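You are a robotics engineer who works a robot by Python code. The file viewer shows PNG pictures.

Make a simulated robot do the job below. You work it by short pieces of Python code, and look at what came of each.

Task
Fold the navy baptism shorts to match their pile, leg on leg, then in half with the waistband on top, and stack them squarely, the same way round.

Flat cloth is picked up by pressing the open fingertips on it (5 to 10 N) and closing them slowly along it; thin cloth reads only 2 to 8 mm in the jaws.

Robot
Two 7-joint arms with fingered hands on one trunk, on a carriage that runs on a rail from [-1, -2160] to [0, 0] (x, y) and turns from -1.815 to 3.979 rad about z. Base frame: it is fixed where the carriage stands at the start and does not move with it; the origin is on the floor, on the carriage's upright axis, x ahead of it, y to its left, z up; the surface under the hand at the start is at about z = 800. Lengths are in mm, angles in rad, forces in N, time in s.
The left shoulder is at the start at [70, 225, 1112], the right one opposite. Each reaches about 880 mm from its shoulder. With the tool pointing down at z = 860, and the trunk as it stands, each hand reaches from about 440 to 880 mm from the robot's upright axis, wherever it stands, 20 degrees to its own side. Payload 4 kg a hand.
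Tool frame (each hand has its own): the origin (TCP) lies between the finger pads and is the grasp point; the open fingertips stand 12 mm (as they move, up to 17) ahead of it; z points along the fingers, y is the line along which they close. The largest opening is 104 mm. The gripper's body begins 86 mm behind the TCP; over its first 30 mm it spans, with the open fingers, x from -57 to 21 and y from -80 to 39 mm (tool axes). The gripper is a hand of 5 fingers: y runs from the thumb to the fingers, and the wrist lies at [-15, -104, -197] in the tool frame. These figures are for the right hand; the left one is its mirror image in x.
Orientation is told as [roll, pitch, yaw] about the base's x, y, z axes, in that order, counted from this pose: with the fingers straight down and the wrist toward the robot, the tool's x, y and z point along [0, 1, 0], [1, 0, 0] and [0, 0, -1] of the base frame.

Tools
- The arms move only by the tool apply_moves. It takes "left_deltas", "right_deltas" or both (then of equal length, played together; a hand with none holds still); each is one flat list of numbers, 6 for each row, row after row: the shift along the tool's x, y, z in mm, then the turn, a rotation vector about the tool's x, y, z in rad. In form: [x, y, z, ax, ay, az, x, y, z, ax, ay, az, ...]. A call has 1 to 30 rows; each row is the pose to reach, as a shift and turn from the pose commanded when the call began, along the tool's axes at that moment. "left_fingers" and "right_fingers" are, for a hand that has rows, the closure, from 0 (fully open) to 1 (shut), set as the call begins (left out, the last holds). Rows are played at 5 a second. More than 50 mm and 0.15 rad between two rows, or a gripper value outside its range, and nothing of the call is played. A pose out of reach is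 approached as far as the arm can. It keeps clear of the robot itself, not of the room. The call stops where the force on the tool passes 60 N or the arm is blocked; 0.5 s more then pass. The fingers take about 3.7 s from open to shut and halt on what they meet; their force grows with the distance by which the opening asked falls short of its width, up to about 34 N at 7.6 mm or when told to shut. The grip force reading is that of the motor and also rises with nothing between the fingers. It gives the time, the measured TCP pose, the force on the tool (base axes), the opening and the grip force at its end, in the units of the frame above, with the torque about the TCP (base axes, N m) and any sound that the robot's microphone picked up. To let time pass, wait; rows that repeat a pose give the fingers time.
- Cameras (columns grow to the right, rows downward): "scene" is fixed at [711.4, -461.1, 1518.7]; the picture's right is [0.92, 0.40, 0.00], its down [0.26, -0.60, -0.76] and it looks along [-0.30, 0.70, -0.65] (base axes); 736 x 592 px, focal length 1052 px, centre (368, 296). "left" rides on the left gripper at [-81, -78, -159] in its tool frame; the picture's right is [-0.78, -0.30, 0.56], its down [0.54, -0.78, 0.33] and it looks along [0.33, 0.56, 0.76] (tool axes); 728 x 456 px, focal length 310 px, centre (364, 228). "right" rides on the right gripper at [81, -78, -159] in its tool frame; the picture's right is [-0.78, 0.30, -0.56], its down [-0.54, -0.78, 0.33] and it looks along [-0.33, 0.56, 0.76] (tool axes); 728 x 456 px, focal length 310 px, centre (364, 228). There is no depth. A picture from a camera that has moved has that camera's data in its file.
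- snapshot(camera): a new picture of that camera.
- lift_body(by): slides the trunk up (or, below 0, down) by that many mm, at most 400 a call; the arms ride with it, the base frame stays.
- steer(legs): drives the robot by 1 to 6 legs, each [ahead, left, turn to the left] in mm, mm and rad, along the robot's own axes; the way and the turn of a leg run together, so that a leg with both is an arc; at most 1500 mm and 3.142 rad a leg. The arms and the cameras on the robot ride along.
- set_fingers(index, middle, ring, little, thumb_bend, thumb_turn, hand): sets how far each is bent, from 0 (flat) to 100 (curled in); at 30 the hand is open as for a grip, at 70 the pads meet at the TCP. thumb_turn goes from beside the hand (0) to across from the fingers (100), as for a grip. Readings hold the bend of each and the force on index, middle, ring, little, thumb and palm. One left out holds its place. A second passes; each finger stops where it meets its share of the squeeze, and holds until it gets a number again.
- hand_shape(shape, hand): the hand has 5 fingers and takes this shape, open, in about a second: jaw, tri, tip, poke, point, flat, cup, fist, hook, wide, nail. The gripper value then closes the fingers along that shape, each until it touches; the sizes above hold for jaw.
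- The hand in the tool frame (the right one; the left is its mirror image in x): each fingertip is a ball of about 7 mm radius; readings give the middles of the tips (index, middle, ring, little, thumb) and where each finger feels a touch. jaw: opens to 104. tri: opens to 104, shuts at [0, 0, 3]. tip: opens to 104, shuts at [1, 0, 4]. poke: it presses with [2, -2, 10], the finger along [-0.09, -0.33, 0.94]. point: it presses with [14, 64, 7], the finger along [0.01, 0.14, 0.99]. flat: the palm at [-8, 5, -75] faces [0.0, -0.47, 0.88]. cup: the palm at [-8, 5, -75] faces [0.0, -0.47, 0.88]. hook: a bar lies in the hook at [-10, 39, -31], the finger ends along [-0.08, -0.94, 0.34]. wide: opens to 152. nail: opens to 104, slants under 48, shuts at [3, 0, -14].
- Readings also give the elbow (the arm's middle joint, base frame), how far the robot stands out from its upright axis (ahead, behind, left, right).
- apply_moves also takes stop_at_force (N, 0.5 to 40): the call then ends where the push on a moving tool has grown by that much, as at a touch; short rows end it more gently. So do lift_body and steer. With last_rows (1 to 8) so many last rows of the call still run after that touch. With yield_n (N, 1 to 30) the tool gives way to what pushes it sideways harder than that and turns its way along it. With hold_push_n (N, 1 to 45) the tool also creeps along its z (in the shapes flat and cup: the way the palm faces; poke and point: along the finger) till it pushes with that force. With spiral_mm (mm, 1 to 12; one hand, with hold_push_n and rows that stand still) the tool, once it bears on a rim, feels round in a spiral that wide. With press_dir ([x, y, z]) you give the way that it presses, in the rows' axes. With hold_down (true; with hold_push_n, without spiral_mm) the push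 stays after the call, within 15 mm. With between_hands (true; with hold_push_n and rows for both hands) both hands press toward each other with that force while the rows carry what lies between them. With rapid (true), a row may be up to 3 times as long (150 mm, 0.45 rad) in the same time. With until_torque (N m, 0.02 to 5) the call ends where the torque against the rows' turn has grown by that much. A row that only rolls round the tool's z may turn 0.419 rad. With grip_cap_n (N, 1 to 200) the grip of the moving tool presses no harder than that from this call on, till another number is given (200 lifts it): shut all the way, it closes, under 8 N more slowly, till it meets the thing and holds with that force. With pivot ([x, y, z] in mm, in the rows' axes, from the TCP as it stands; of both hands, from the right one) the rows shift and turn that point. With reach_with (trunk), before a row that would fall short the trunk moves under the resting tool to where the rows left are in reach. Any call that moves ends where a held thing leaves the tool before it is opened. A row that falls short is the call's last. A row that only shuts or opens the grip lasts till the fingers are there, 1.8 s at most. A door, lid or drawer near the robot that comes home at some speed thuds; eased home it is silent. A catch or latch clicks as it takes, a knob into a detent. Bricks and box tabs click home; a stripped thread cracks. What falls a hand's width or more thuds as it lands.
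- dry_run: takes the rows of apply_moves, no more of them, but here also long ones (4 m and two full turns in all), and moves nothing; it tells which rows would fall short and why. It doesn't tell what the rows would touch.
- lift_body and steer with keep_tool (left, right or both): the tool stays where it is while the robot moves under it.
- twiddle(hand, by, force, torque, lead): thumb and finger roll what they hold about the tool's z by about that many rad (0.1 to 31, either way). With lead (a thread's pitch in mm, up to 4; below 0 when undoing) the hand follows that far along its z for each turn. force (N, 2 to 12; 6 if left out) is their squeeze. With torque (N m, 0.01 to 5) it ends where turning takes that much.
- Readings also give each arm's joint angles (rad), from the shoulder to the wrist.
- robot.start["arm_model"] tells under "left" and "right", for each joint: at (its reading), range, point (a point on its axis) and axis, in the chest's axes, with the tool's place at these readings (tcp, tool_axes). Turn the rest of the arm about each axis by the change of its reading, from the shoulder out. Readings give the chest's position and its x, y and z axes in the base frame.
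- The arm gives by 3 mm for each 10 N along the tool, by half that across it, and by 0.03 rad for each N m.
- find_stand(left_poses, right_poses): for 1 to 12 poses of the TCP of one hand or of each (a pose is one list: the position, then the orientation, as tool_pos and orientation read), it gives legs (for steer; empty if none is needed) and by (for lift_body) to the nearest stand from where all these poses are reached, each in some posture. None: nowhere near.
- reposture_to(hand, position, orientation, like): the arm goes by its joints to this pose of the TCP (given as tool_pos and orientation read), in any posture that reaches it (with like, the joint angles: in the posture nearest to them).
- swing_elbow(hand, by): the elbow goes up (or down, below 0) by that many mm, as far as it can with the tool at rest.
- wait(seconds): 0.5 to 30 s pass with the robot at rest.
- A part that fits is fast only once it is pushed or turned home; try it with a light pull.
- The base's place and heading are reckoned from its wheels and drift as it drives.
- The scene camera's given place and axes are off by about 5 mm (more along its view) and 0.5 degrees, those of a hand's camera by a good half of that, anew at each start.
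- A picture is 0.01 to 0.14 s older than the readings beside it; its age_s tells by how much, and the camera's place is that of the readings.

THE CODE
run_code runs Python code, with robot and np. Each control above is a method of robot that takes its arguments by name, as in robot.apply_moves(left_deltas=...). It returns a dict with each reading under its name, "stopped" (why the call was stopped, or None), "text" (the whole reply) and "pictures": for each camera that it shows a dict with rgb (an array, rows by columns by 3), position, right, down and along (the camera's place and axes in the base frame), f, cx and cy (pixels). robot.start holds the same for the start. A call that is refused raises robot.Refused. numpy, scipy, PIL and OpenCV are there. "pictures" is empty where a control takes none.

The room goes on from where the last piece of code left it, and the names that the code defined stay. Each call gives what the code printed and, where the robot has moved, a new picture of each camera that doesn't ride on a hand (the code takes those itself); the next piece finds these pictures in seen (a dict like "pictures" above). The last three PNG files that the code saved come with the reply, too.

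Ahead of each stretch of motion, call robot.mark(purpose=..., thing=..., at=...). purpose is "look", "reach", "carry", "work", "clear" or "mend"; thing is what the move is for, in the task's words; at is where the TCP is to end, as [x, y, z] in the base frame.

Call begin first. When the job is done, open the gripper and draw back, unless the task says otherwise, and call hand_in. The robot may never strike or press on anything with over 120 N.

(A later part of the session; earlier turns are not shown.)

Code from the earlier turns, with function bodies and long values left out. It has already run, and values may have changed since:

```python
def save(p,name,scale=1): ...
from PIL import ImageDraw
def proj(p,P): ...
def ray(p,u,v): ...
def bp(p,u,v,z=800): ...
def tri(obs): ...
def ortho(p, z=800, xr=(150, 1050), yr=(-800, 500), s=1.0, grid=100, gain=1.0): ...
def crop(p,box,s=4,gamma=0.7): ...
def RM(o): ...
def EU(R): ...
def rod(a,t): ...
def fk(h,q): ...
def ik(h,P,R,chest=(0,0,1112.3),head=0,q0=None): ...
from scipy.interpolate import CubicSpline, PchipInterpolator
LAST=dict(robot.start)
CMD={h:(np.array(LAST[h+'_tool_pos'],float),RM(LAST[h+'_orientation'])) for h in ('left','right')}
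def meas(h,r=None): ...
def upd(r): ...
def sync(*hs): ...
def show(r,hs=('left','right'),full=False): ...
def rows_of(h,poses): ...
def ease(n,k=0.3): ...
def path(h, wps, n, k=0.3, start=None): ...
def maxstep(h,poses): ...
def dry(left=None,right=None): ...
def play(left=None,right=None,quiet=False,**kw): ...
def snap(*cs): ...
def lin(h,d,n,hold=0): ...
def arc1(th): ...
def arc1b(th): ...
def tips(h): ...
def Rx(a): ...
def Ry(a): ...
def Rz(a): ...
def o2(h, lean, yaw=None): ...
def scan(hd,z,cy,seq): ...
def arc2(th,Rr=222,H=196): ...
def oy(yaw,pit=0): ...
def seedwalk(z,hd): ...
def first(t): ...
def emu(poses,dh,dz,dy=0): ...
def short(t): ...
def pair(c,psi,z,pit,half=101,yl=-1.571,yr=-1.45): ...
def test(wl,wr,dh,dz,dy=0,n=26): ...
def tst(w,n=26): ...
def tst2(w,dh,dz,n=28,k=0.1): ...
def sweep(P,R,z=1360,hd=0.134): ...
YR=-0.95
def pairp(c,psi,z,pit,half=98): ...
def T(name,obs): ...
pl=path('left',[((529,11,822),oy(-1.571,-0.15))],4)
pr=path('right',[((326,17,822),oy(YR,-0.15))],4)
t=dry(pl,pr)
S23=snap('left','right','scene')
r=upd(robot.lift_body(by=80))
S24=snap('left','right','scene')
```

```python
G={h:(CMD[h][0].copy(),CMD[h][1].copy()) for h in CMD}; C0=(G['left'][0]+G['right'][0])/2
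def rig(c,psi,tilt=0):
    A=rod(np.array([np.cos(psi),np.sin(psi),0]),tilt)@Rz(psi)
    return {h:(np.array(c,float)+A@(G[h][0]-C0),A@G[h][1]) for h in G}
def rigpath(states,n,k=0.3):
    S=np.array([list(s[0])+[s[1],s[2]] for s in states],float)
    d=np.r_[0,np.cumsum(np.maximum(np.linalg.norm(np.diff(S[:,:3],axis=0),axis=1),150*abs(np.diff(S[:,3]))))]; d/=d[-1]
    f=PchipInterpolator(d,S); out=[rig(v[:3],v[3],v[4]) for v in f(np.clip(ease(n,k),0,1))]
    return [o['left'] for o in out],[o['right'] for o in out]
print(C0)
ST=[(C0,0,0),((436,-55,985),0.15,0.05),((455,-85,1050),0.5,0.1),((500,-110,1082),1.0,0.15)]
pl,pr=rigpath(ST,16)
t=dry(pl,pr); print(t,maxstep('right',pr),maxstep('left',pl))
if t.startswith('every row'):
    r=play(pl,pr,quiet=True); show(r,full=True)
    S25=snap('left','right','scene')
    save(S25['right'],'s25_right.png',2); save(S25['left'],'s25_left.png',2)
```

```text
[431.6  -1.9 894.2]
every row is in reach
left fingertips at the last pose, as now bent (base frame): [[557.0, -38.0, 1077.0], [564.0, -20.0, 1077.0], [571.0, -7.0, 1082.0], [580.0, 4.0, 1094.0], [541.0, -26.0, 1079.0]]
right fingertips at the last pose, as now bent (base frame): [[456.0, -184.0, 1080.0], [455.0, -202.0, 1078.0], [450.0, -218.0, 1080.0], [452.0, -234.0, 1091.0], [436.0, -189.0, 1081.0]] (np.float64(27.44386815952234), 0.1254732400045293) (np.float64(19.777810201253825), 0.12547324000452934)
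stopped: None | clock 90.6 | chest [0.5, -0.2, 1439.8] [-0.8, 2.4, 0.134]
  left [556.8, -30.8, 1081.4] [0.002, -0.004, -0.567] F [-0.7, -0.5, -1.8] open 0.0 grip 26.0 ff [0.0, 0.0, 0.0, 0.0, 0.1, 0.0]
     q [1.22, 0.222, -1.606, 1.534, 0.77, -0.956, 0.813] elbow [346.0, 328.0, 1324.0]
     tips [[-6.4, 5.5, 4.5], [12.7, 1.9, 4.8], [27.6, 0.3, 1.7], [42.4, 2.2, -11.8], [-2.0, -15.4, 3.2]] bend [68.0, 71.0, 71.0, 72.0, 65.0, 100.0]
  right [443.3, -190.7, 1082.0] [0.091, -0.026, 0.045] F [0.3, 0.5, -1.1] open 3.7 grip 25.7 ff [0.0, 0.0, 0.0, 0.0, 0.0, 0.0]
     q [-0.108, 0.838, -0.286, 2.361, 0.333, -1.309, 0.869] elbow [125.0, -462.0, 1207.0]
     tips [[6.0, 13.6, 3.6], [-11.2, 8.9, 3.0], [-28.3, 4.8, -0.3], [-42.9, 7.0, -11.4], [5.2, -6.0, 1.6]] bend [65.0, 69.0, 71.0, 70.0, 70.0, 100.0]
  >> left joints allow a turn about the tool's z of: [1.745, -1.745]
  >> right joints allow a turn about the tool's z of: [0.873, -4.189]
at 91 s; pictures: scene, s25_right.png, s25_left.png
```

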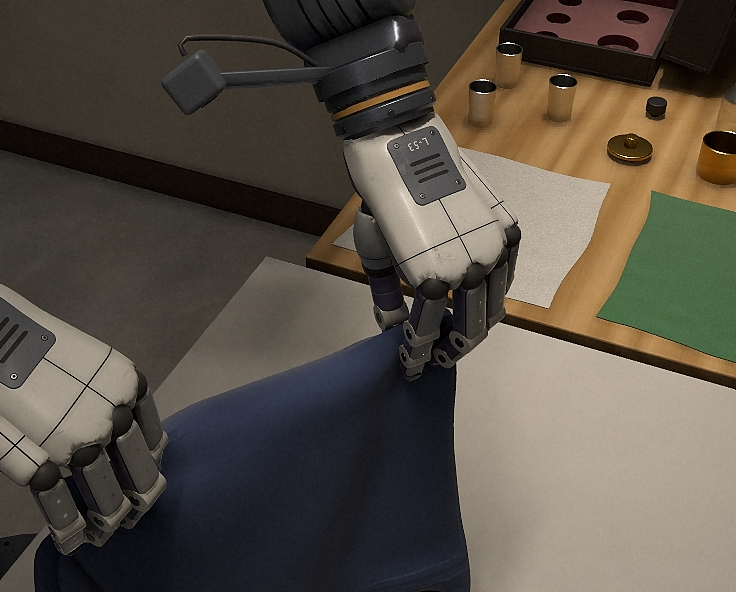

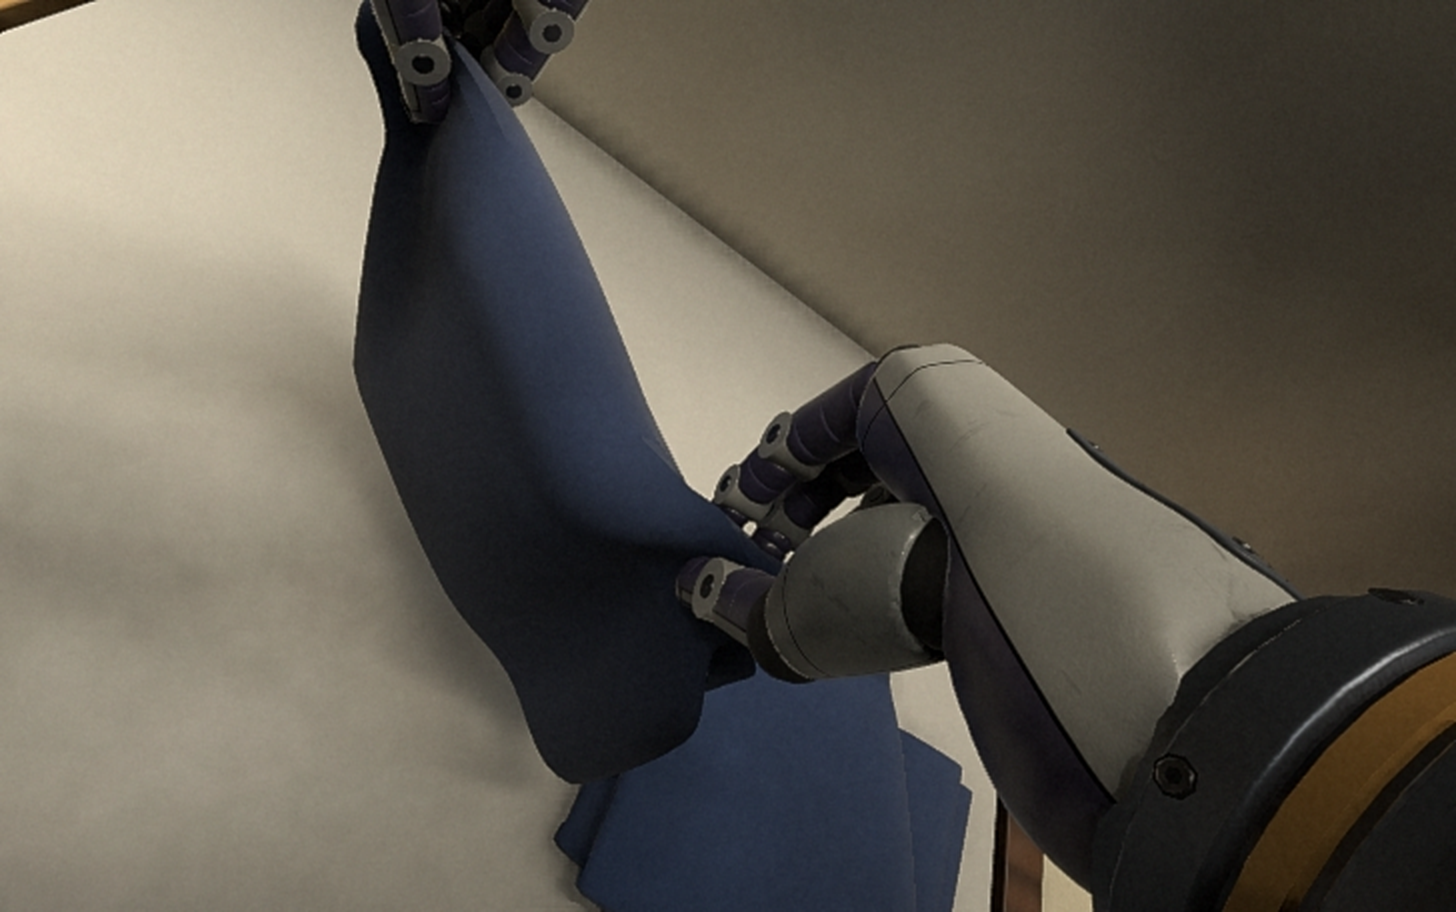

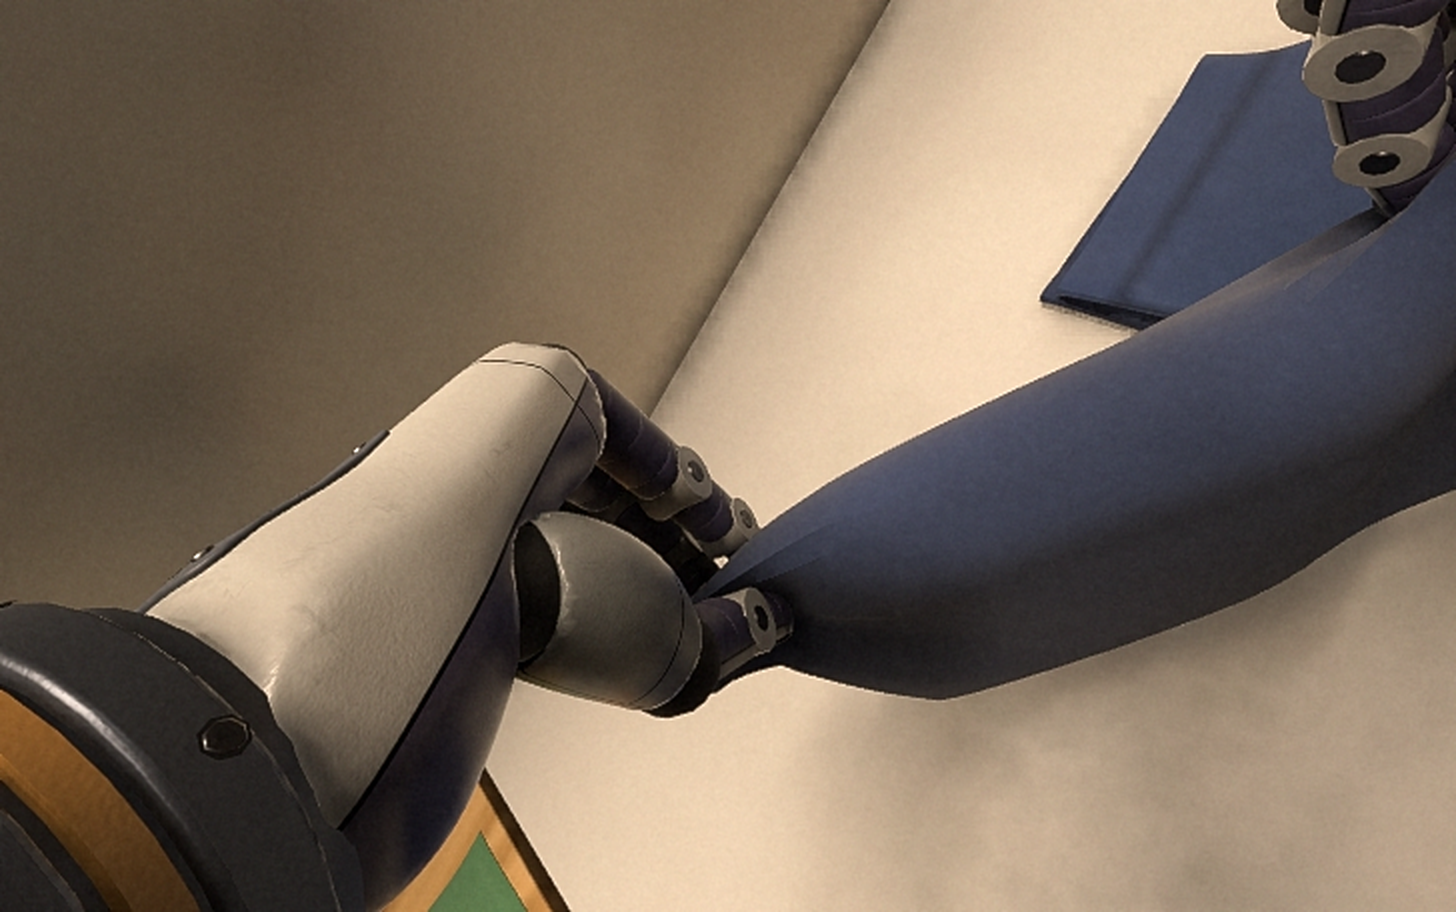

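```python
X=T('hem inner corner',[(S25['right'],355,368),(S25['left'],942,699)])
X2=T('hem kink',[(S25['right'],450,600),(S25['left'],1270,585)])
for z in (840,860,880): print('hem outer',z,np.round(bp(S25['right'],565/2,780/2,z)))
crop(S25['scene'],(20,320,500,592),3,0.5).save('c1.png')
crop(S25['right'],(160,0,440,420),3,0.4).save('c2.png')
nrm=np.array([np.sin(1.0),-np.cos(1.0),0]); ctr=np.array([500,-110,1082.])
for u,v in [(460,561),(400,575),(350,582)]:
    d=ray(S25['scene'],u,v); p0=S25['scene']['position']
    for off in (5,20):
        t=((ctr+nrm*off-p0)@nrm)/(d@nrm); print((u,v),off,np.round(p0+t*d))
```

```text
hem inner corner [542.9  -5.2 868.1] [[np.float64(-1.1), np.float64(-0.1)], [np.float64(-0.2), np.float64(-1.1)]]
hem kink [ 445.  -127.8  893.1] [[np.float64(0.2), np.float64(-0.0)], [np.float64(0.1), np.float64(0.3)]]
hem outer 840 [ 399. -239.  840.]
hem outer 860 [ 397. -234.  860.]
hem outer 880 [ 395. -228.  880.]
(460, 561) 5 [584.  12. 832.]
(460, 561) 20 [590.  -7. 861.]
(400, 575) 5 [553. -36. 860.]
(400, 575) 20 [560. -54. 888.]
(350, 582) 5 [530. -73. 887.]
(350, 582) 20 [537. -89. 913.]
at 91 s; pictures: c1.png, c2.png
```

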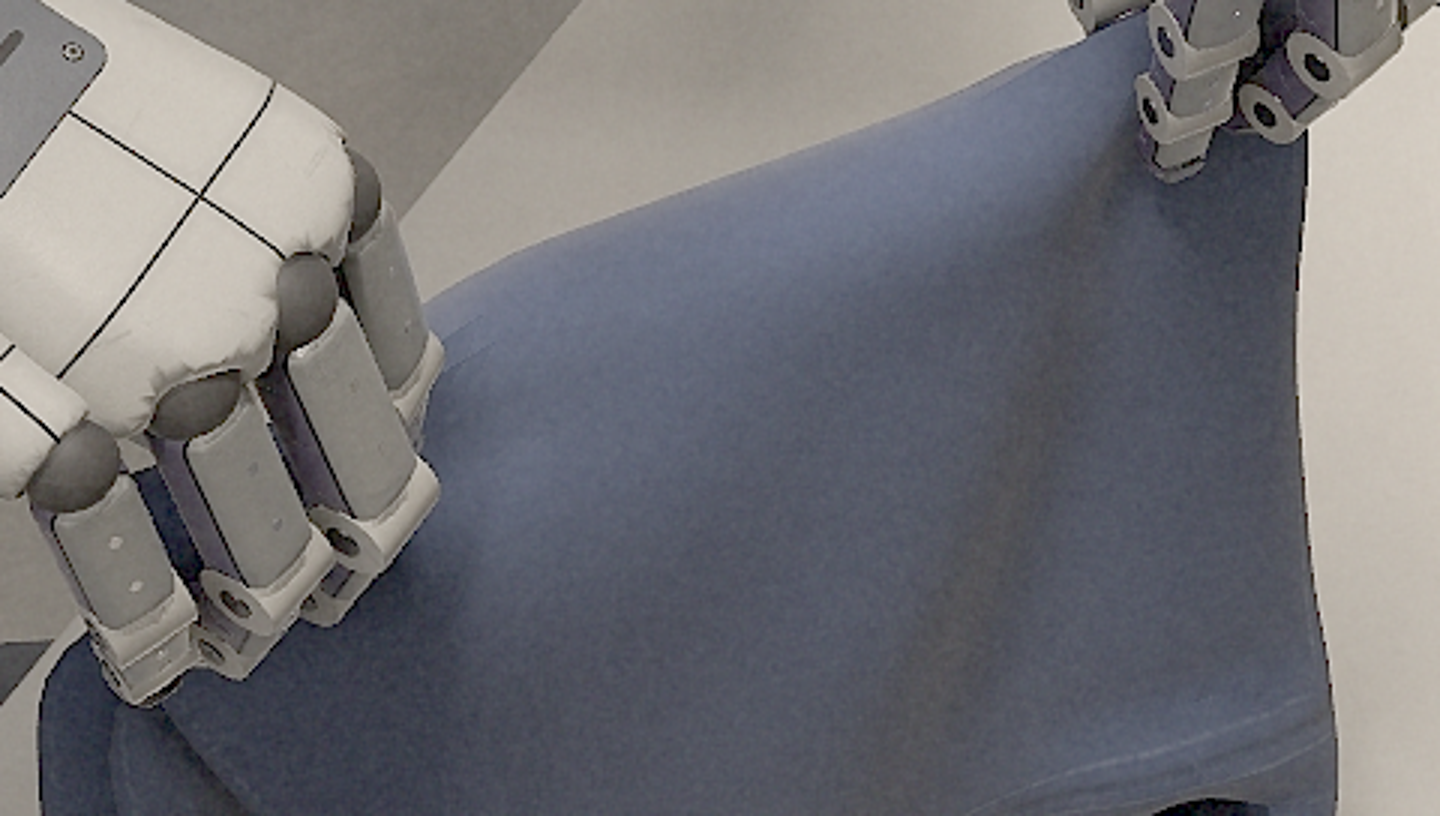

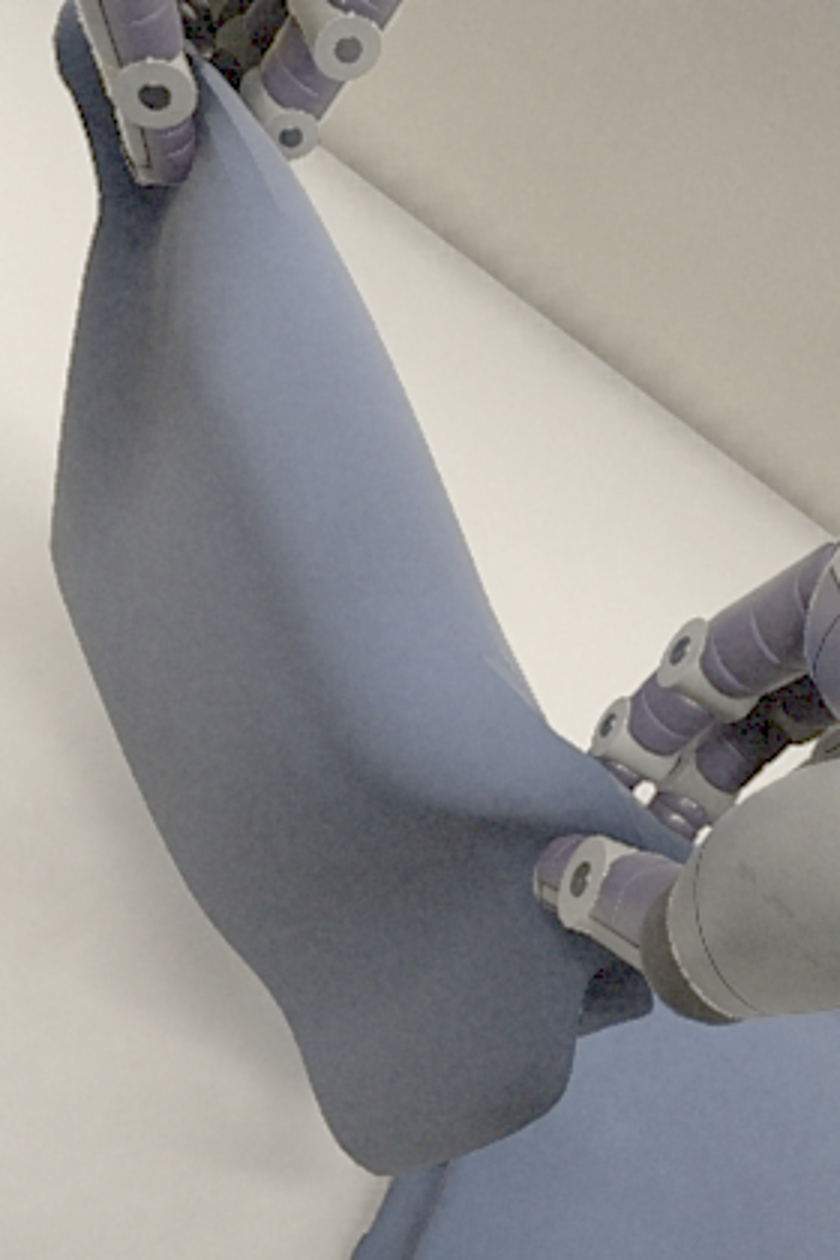

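```python
hd=LAST['robot x, y, heading'][2]
r=upd(robot.steer(legs=[[-310*np.sin(hd),-310*np.cos(hd),0]])); sync(); show(r)
O=np.array([345.5,-400.5,0]); AE=np.radians(-4.3); E=np.array([np.cos(AE),np.sin(AE),0]); Lv=np.array([-np.sin(AE),np.cos(AE),0])
def uv(P): d=np.array(P)-O; return np.round([d@E,d@Lv,P[2]],1)
def PU(u,z,v=4.6): return O+u*E+v*Lv+[0,0,z]
PSI=np.radians(86.6)
cc=(CMD['left'][0]+CMD['right'][0])/2; print(cc)
pl,pr=rigpath([(cc,1.0,0.15),(PU(290,1066),PSI,0.1)],10)
print(maxstep('left',pl),maxstep('right',pr))
LAY=[(PU(290,1066),PSI,0.1),(PU(262,1032),PSI,0.05),(PU(215,1003),PSI,0.0),(PU(130,925),PSI,-0.1),(PU(58,853),PSI,0.0)]
l2,r2=rigpath(LAY,16)
t=dry(pl+l2,pr+r2); print(t)
if t.startswith('every row'):
    r=play(pl,pr,quiet=True); show(r,full=True)
    S26=snap('left','right','scene')
    save(S26['right'],'s26_right.png',2); save(S26['left'],'s26_left.png',2)
```

```text
stopped: None | clock 95.8 | chest [0.5, -311.5, 1439.8] [-0.9, -310.5, 0.138]
  left [557.0, -339.7, 1081.2] [0.002, -0.004, -0.564] F [-0.6, -0.5, -2.0] open 0.0 grip 26.6 ff [0.0, 0.1, 0.0, 0.0, 0.0, 0.0]
     q [1.22, 0.222, -1.606, 1.532, 0.771, -0.956, 0.813] elbow [344.0, 17.0, 1324.0]
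  right [444.0, -500.2, 1082.1] [0.091, -0.028, 0.049] F [0.4, 0.7, -1.1] open 3.7 grip 26.1 ff [0.0, 0.0, 0.0, 0.0, 0.1, 0.0]
     q [-0.11, 0.838, -0.286, 2.361, 0.33, -1.309, 0.871] elbow [127.0, -773.0, 1207.0]
[ 500.5  -419.95 1081.65]
(np.float64(12.044493418921277), 0.06561027301019297) (np.float64(23.442076659175466), 0.06561027301019304)
every row is in reach
left fingertips at the last pose, as now bent (base frame): [[419.0, -310.0, 849.0], [417.0, -291.0, 849.0], [416.0, -276.0, 852.0], [416.0, -262.0, 865.0], [399.0, -305.0, 848.0]]
right fingertips at the last pose, as now bent (base frame): [[401.0, -485.0, 851.0], [408.0, -503.0, 851.0], [412.0, -519.0, 854.0], [421.0, -531.0, 866.0], [386.0, -496.0, 850.0]]
stopped: None | clock 98.4 | chest [0.2, -312.4, 1439.8] [-0.9, -310.5, 0.138]
  left [644.9, -321.9, 1065.1] [-0.003, -0.052, -0.063] F [-0.3, -0.6, -1.7] open 0.0 grip 26.3 ff [0.0, 0.0, 0.0, 0.0, 0.1, 0.1]
     q [1.171, 0.054, -1.541, 1.19, 0.559, -1.077, 1.168] elbow [350.0, -39.0, 1308.0]
     tips [[-6.4, 5.5, 4.5], [12.7, 1.9, 4.8], [27.0, 1.0, 0.9], [42.4, 2.2, -11.8], [-2.0, -15.4, 3.2]] bend [68.0, 71.0, 71.0, 72.0, 65.0, 100.0]
  right [625.2, -514.8, 1066.4] [0.065, -0.075, 0.56] F [-0.2, 0.2, -0.9] open 3.7 grip 26.0 ff [0.1, 0.1, 0.0, 0.0, 0.0, 0.1]
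     q [0.456, 0.803, -0.494, 1.625, 0.998, -0.969, -0.052] elbow [253.0, -745.0, 1229.0]
     tips [[2.5, 12.8, 3.7], [-11.9, 7.3, 3.2], [-28.3, 4.8, -0.3], [-42.8, 5.9, -11.5], [6.1, -4.9, 1.8]] bend [65.0, 70.0, 71.0, 71.0, 71.0, 99.0]
  >> left joints allow a turn about the tool's z of: [1.571, -0.873]
  >> right joints allow a turn about the tool's z of: [3.84, -2.793]
at 99 s; pictures: scene, s26_right.png, s26_left.png
```

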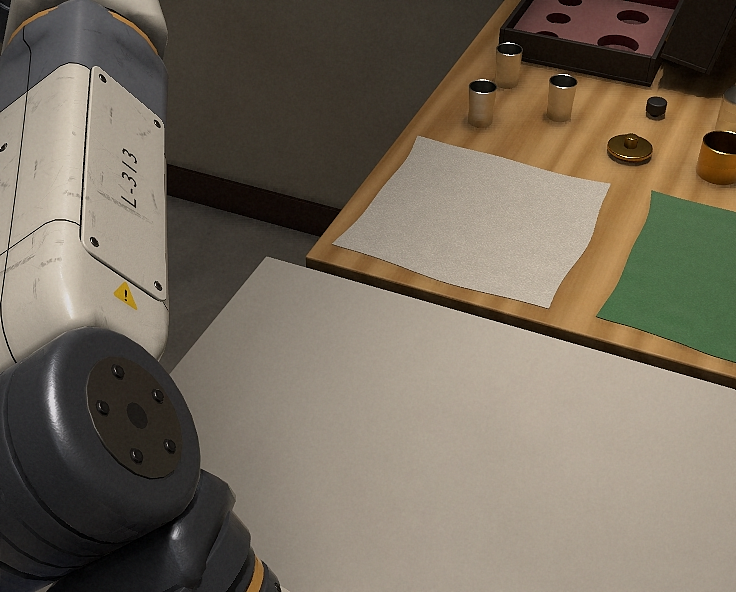

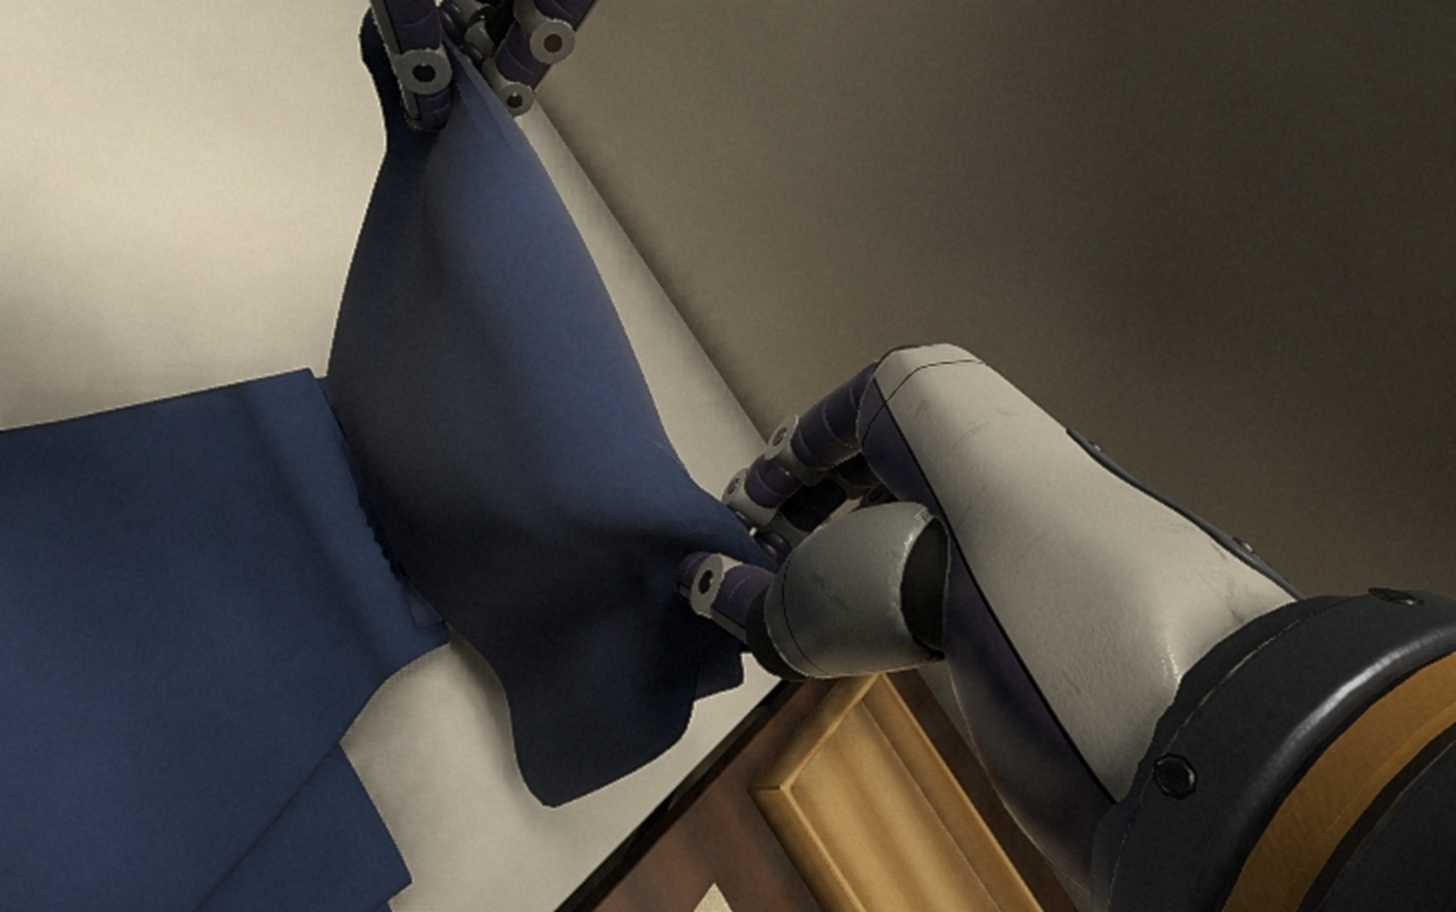

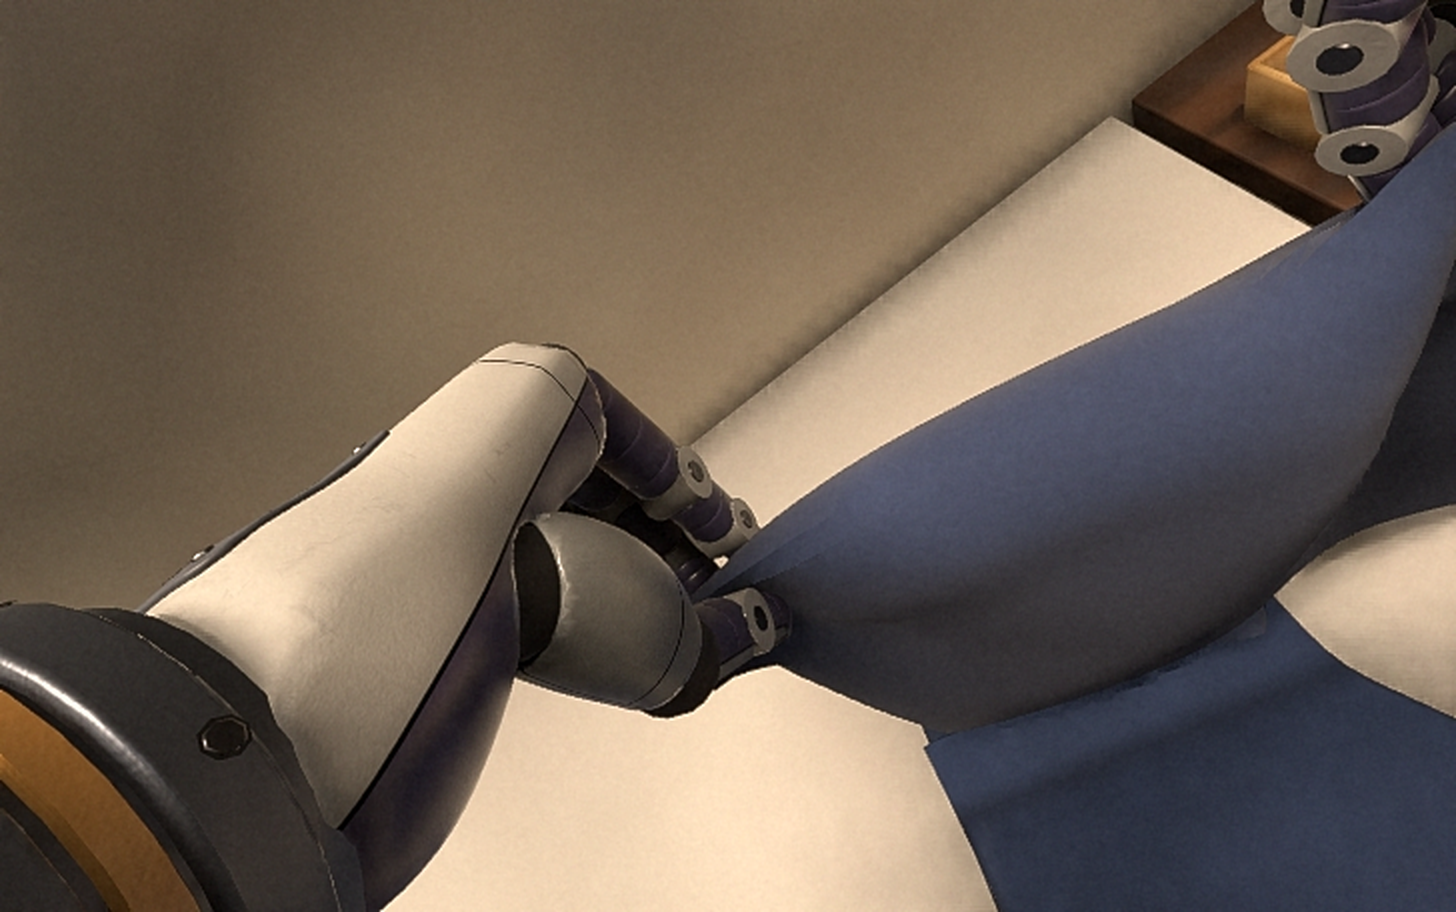

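```python
crop(S26['right'],(130,160,290,360),6,0.42).save('c1.png')
crop(S26['left'],(440,260,700,420),5,0.45).save('c2.png')
print(uv(T('bit',[(S26['right'],417,624),(S26['left'],1262,634)])))
print(uv(T('hem inner',[(S26['right'],328,378),(S26['left'],921,724)])))
print(uv(T('pile far-left',[(S26['right'],310,369),(S26['left'],925,748)])))
print(uv(T('pile notch',[(S26['right'],385,682),(S26['left'],1345,662)])))
for z in (820,850): print(uv(bp(S26['right'],552/2,806/2,z)))
```

```text
bit [ 595.1 -454.3  831. ] [[np.float64(-2.0), np.float64(0.3)], [np.float64(-0.7), np.float64(-2.1)]]
[252.9 -34.9 831. ]
hem inner [ 634.8 -273.7  793.5] [[np.float64(-0.1), np.float64(-0.0)], [np.float64(0.0), np.float64(-0.0)]]
[279.  148.1 793.5]
pile far-left [ 619.4 -277.1  818.3] [[np.float64(-1.9), np.float64(-0.2)], [np.float64(-0.2), np.float64(-1.8)]]
[263.9 143.5 818.3]
pile notch [ 571.2 -473.   818.1] [[np.float64(-0.5), np.float64(0.1)], [np.float64(-0.2), np.float64(-0.5)]]
[230.5 -55.4 818.1]
[ 278.9 -163.5  820. ]
[ 270.9 -158.1  850. ]
at 99 s; pictures: c1.png, c2.png
```

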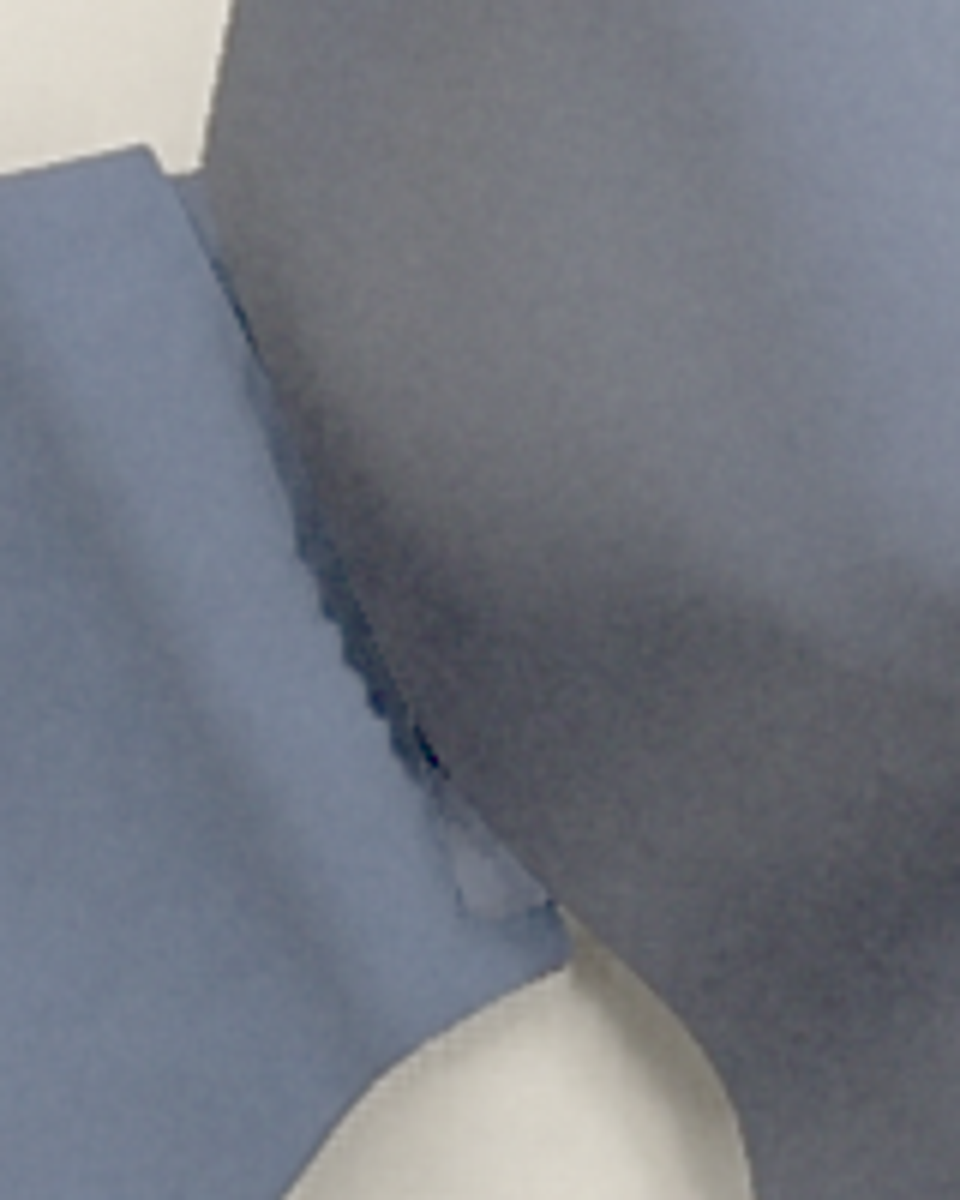

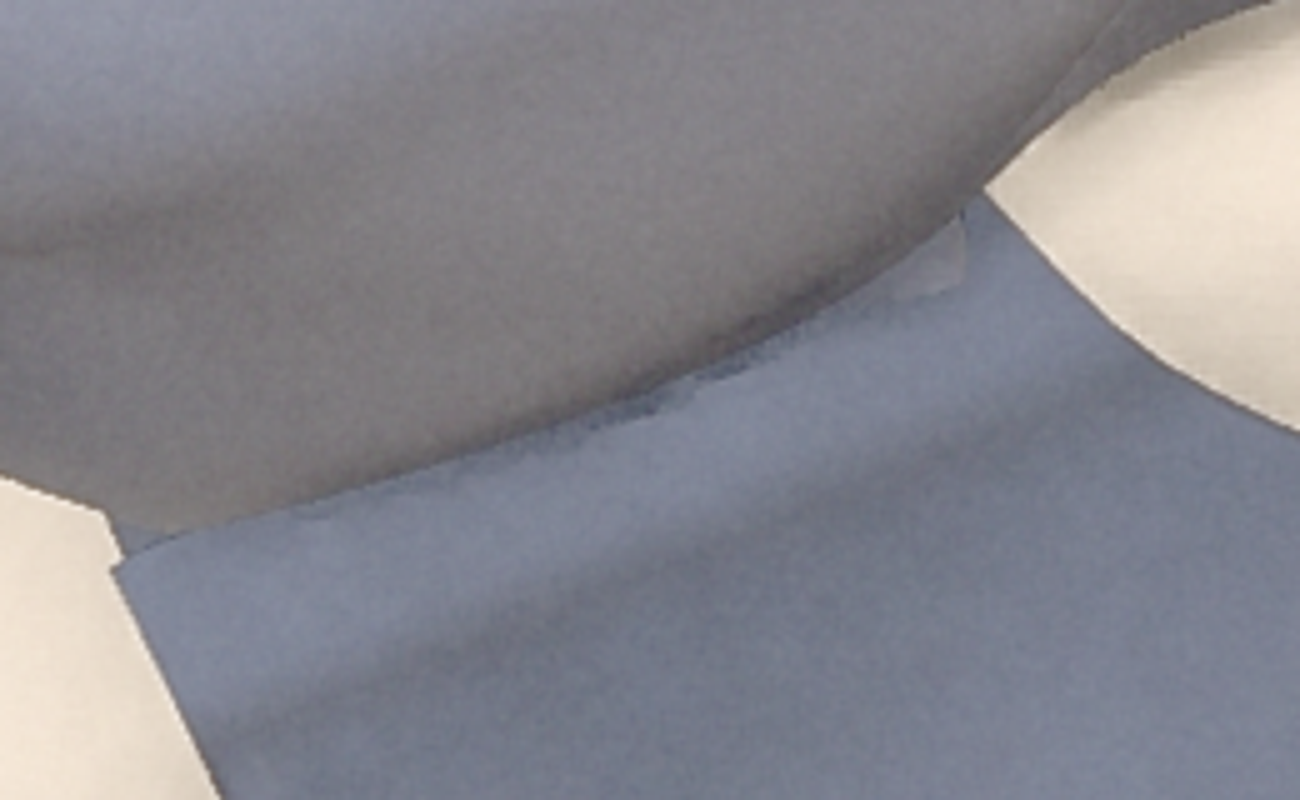

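```python
robot.mark(purpose='carry',thing='folded navy shorts onto their pile',at=[386,-497,853])
cc=(CMD['left'][0]+CMD['right'][0])/2
LAY=[(cc,PSI,0.1),(PU(306,1076),PSI,0.1),(PU(288,1057),PSI,0.08),(PU(255,1042),PSI,0.05),(PU(212,1025),PSI,0.0),(PU(168,982),PSI,-0.05)]
pl,pr=rigpath(LAY,14,k=0.2)
print([list(uv((a[0]+b[0])/2)[[0,2]]) for a,b in zip(pl,pr)])
t=dry(pl,pr); print(first(t))
if t.startswith('every row'):
    r=play(pl,pr,quiet=True); show(r)
    S27=snap('left','right')
    save(S27['right'],'s27_right.png',2); save(S27['left'],'s27_left.png',2)
```

```text
[[np.float64(297.1), np.float64(1070.7)], [np.float64(305.6), np.float64(1075.8)], [np.float64(300.0), np.float64(1068.7)], [np.float64(286.3), np.float64(1055.9)], [np.float64(272.3), np.float64(1048.9)], [np.float64(257.3), np.float64(1043.0)], [np.float64(242.4), np.float64(1037.3)], [np.float64(227.2), np.float64(1032.0)], [np.float64(213.1), np.float64(1025.6)], [np.float64(200.6), np.float64(1017.3)], [np.float64(188.7), np.float64(1007.1)], [np.float64(178.0), np.float64(995.5)], [np.float64(171.1), np.float64(986.5)], [np.float64(168.0), np.float64(982.0)]]
every row is in reach
stopped: None | clock 102.5 | chest [0.3, -312.6, 1439.5] [-0.9, -310.5, 0.138]
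  left [523.3, -312.5, 981.8] [0.0, -0.197, -0.063] F [-0.1, -0.5, -1.3] open 0.0 grip 26.1 ff [0.1, 0.0, 0.1, 0.0, 0.1, 0.0]
     q [0.944, 0.215, -1.71, 1.581, 0.063, -1.206, 1.562] elbow [300.0, 9.0, 1240.0]
  right [502.9, -505.9, 981.4] [-0.023, -0.192, 0.573] F [-0.3, 0.2, -0.6] open 3.3 grip 25.5 ff [0.1, 0.0, 0.0, 0.0, 0.1, 0.0]
     q [-0.086, 0.846, -0.393, 1.92, 0.583, -0.623, 0.155] elbow [132.0, -773.0, 1208.0]
  >> left joints allow a turn about the tool's z of: [1.396, -1.396]
  >> right joints allow a turn about the tool's z of: [1.571, -4.189]
at 103 s; pictures: scene, s27_right.png, s27_left.png
```

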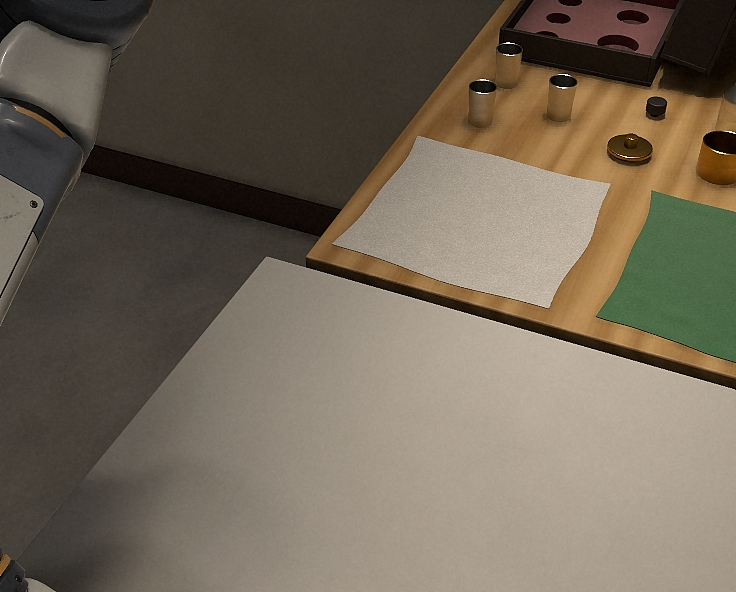

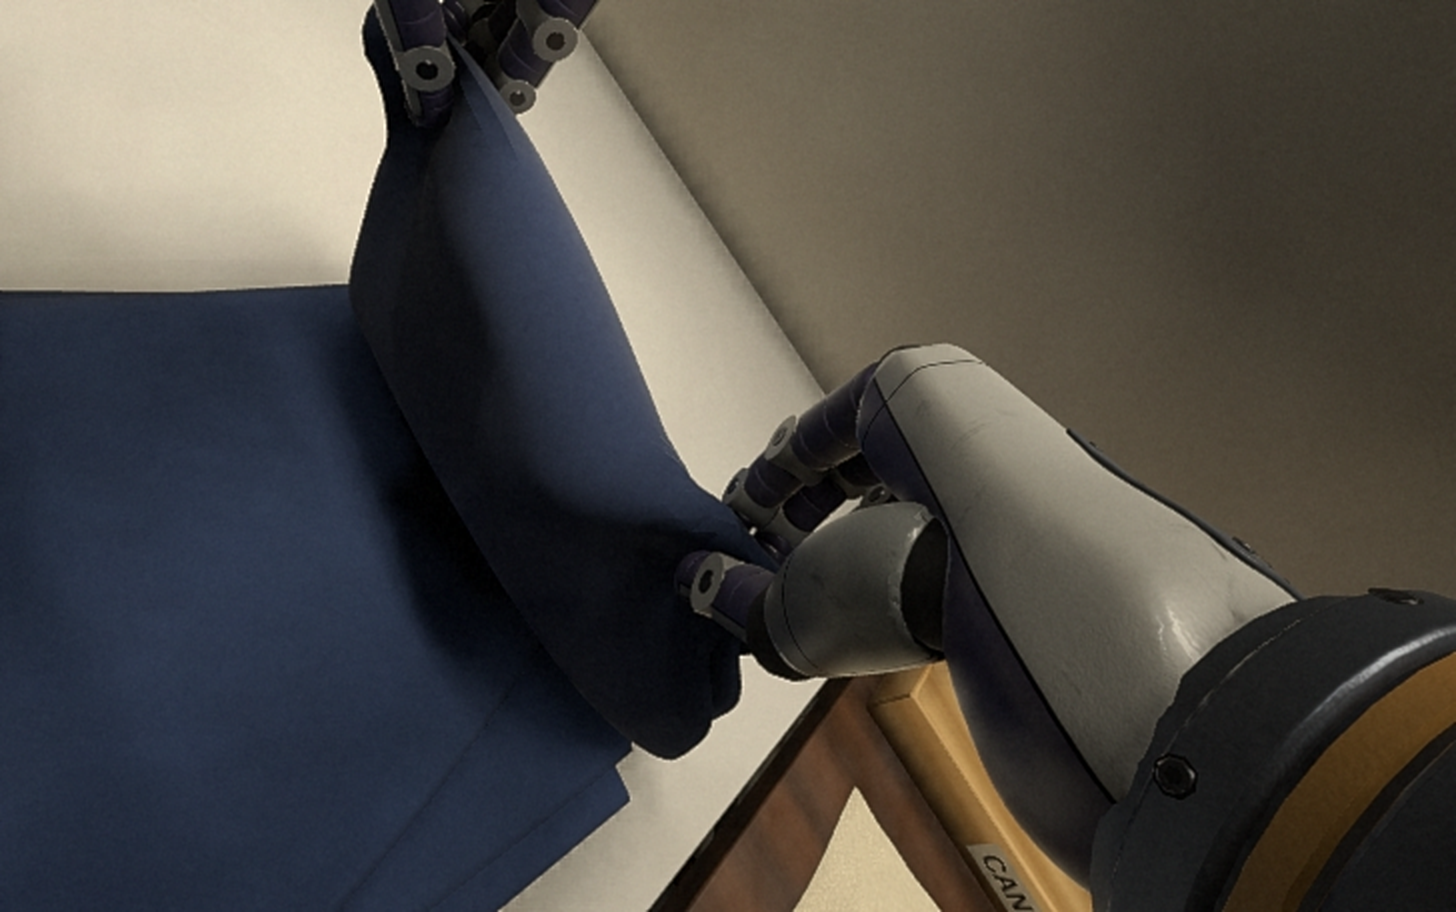

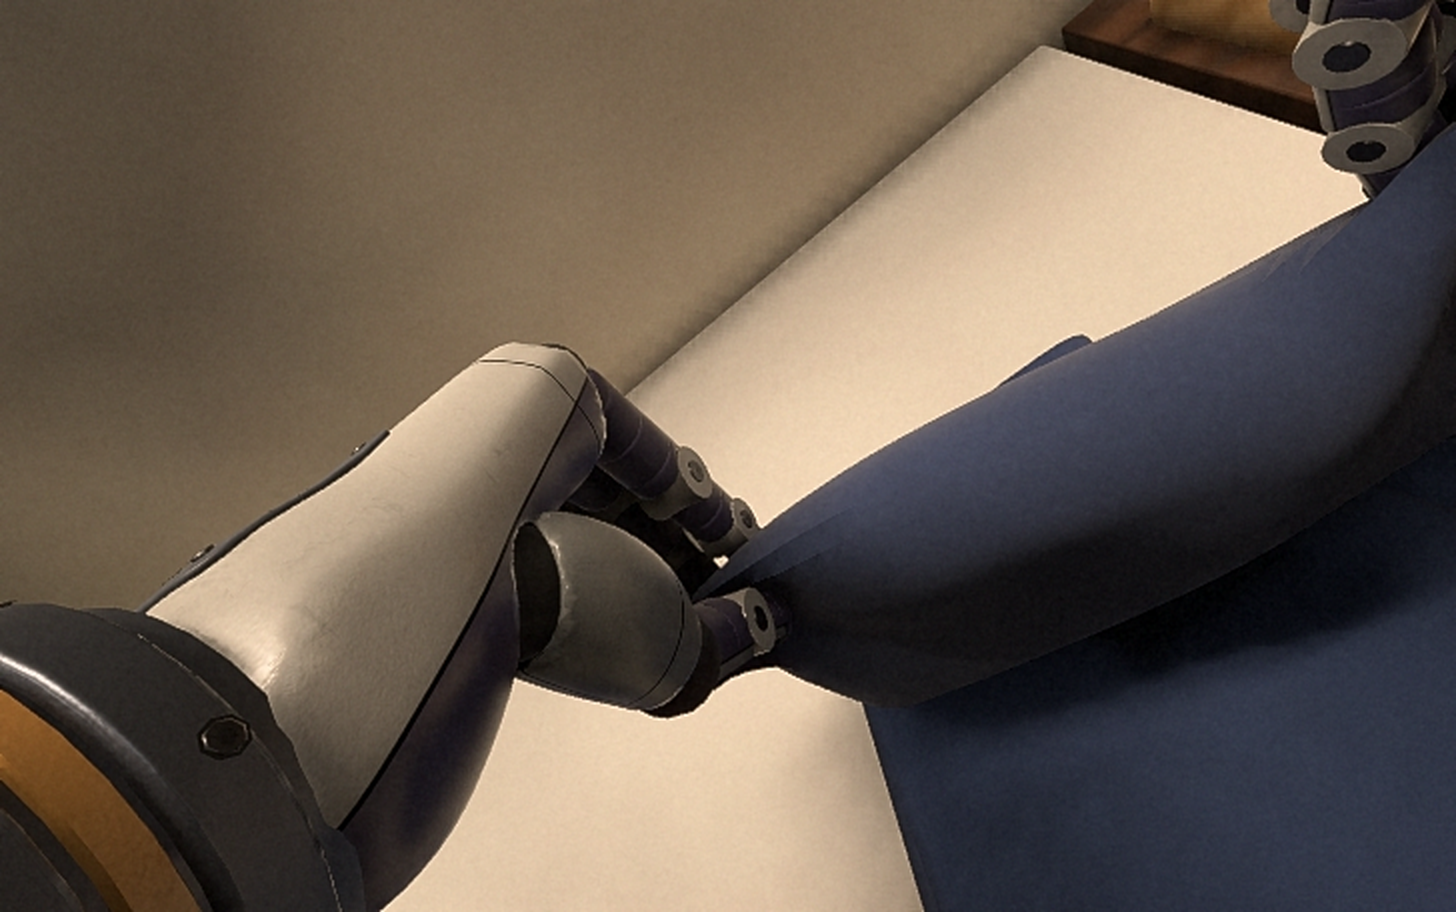

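```python
for z in (825,835,845): print(uv(bp(S27['left'],1085/2,337/2,z)))
cc=(CMD['left'][0]+CMD['right'][0])/2
LAY=[(cc,PSI,-0.05),(PU(116,928),PSI,-0.08),(PU(72,884),PSI,-0.05)]
pl,pr=rigpath(LAY,9,k=0.25)
t=dry(pl,pr); print(first(t))
if t.startswith('every row'):
    r=play(pl,pr,quiet=True); show(r)
    S28=snap('left','right')
    save(S28['right'],'s28_right.png',2); save(S28['left'],'s28_left.png',2)
PILE_TOP=np.array([(355,-266,828),(620,-280,822),(610,-471,822),(571,-472,820),(534,-490,820),(534,-564,820),(336,-535,827)],float)
def over(p,z,gain=1.6,s=2.5,xr=(270,700),yr=(-630,-200)):
    im=ortho(p,z=z,xr=xr,yr=yr,s=s,grid=50,gain=gain); d=ImageDraw.Draw(im)
    pts=[((yr[1]-P[1])*s,(xr[1]-P[0])*s) for P in PILE_TOP]; d.line(pts+pts[:1],fill=(255,60,60),width=1)
    return im
over(S28['left'],835).save('c2.png')
```

```text
[305.8 -49.7 825. ]
[297.7 -47.4 835. ]
[289.5 -45.1 845. ]
every row is in reach
stopped: None | clock 105.0 | chest [0.3, -312.5, 1439.2] [-0.9, -310.5, 0.138]
  left [427.4, -305.3, 884.2] [0.005, -0.202, -0.063] F [0.6, -0.6, -0.7] open 0.0 grip 25.7 ff [0.1, 0.0, 0.0, 0.0, 0.0, 0.0]
     q [0.73, 0.232, -1.847, 1.555, -0.218, -1.227, 1.756] elbow [248.0, 9.0, 1186.0]
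  right [407.3, -498.6, 883.8] [-0.028, -0.197, 0.573] F [0.2, -0.1, -0.3] open 3.3 grip 25.9 ff [0.1, 0.0, 0.1, 0.1, 0.0, 0.0]
     q [-0.377, 0.689, -0.365, 1.84, 0.318, -0.382, 0.148] elbow [48.0, -745.0, 1184.0]
  >> left joints allow a turn about the tool's z of: [3.316, -1.222]
  >> right joints allow a turn about the tool's z of: [0.873, -0.524]
at 105 s; pictures: scene, s28_right.png, s28_left.png, c2.png
```

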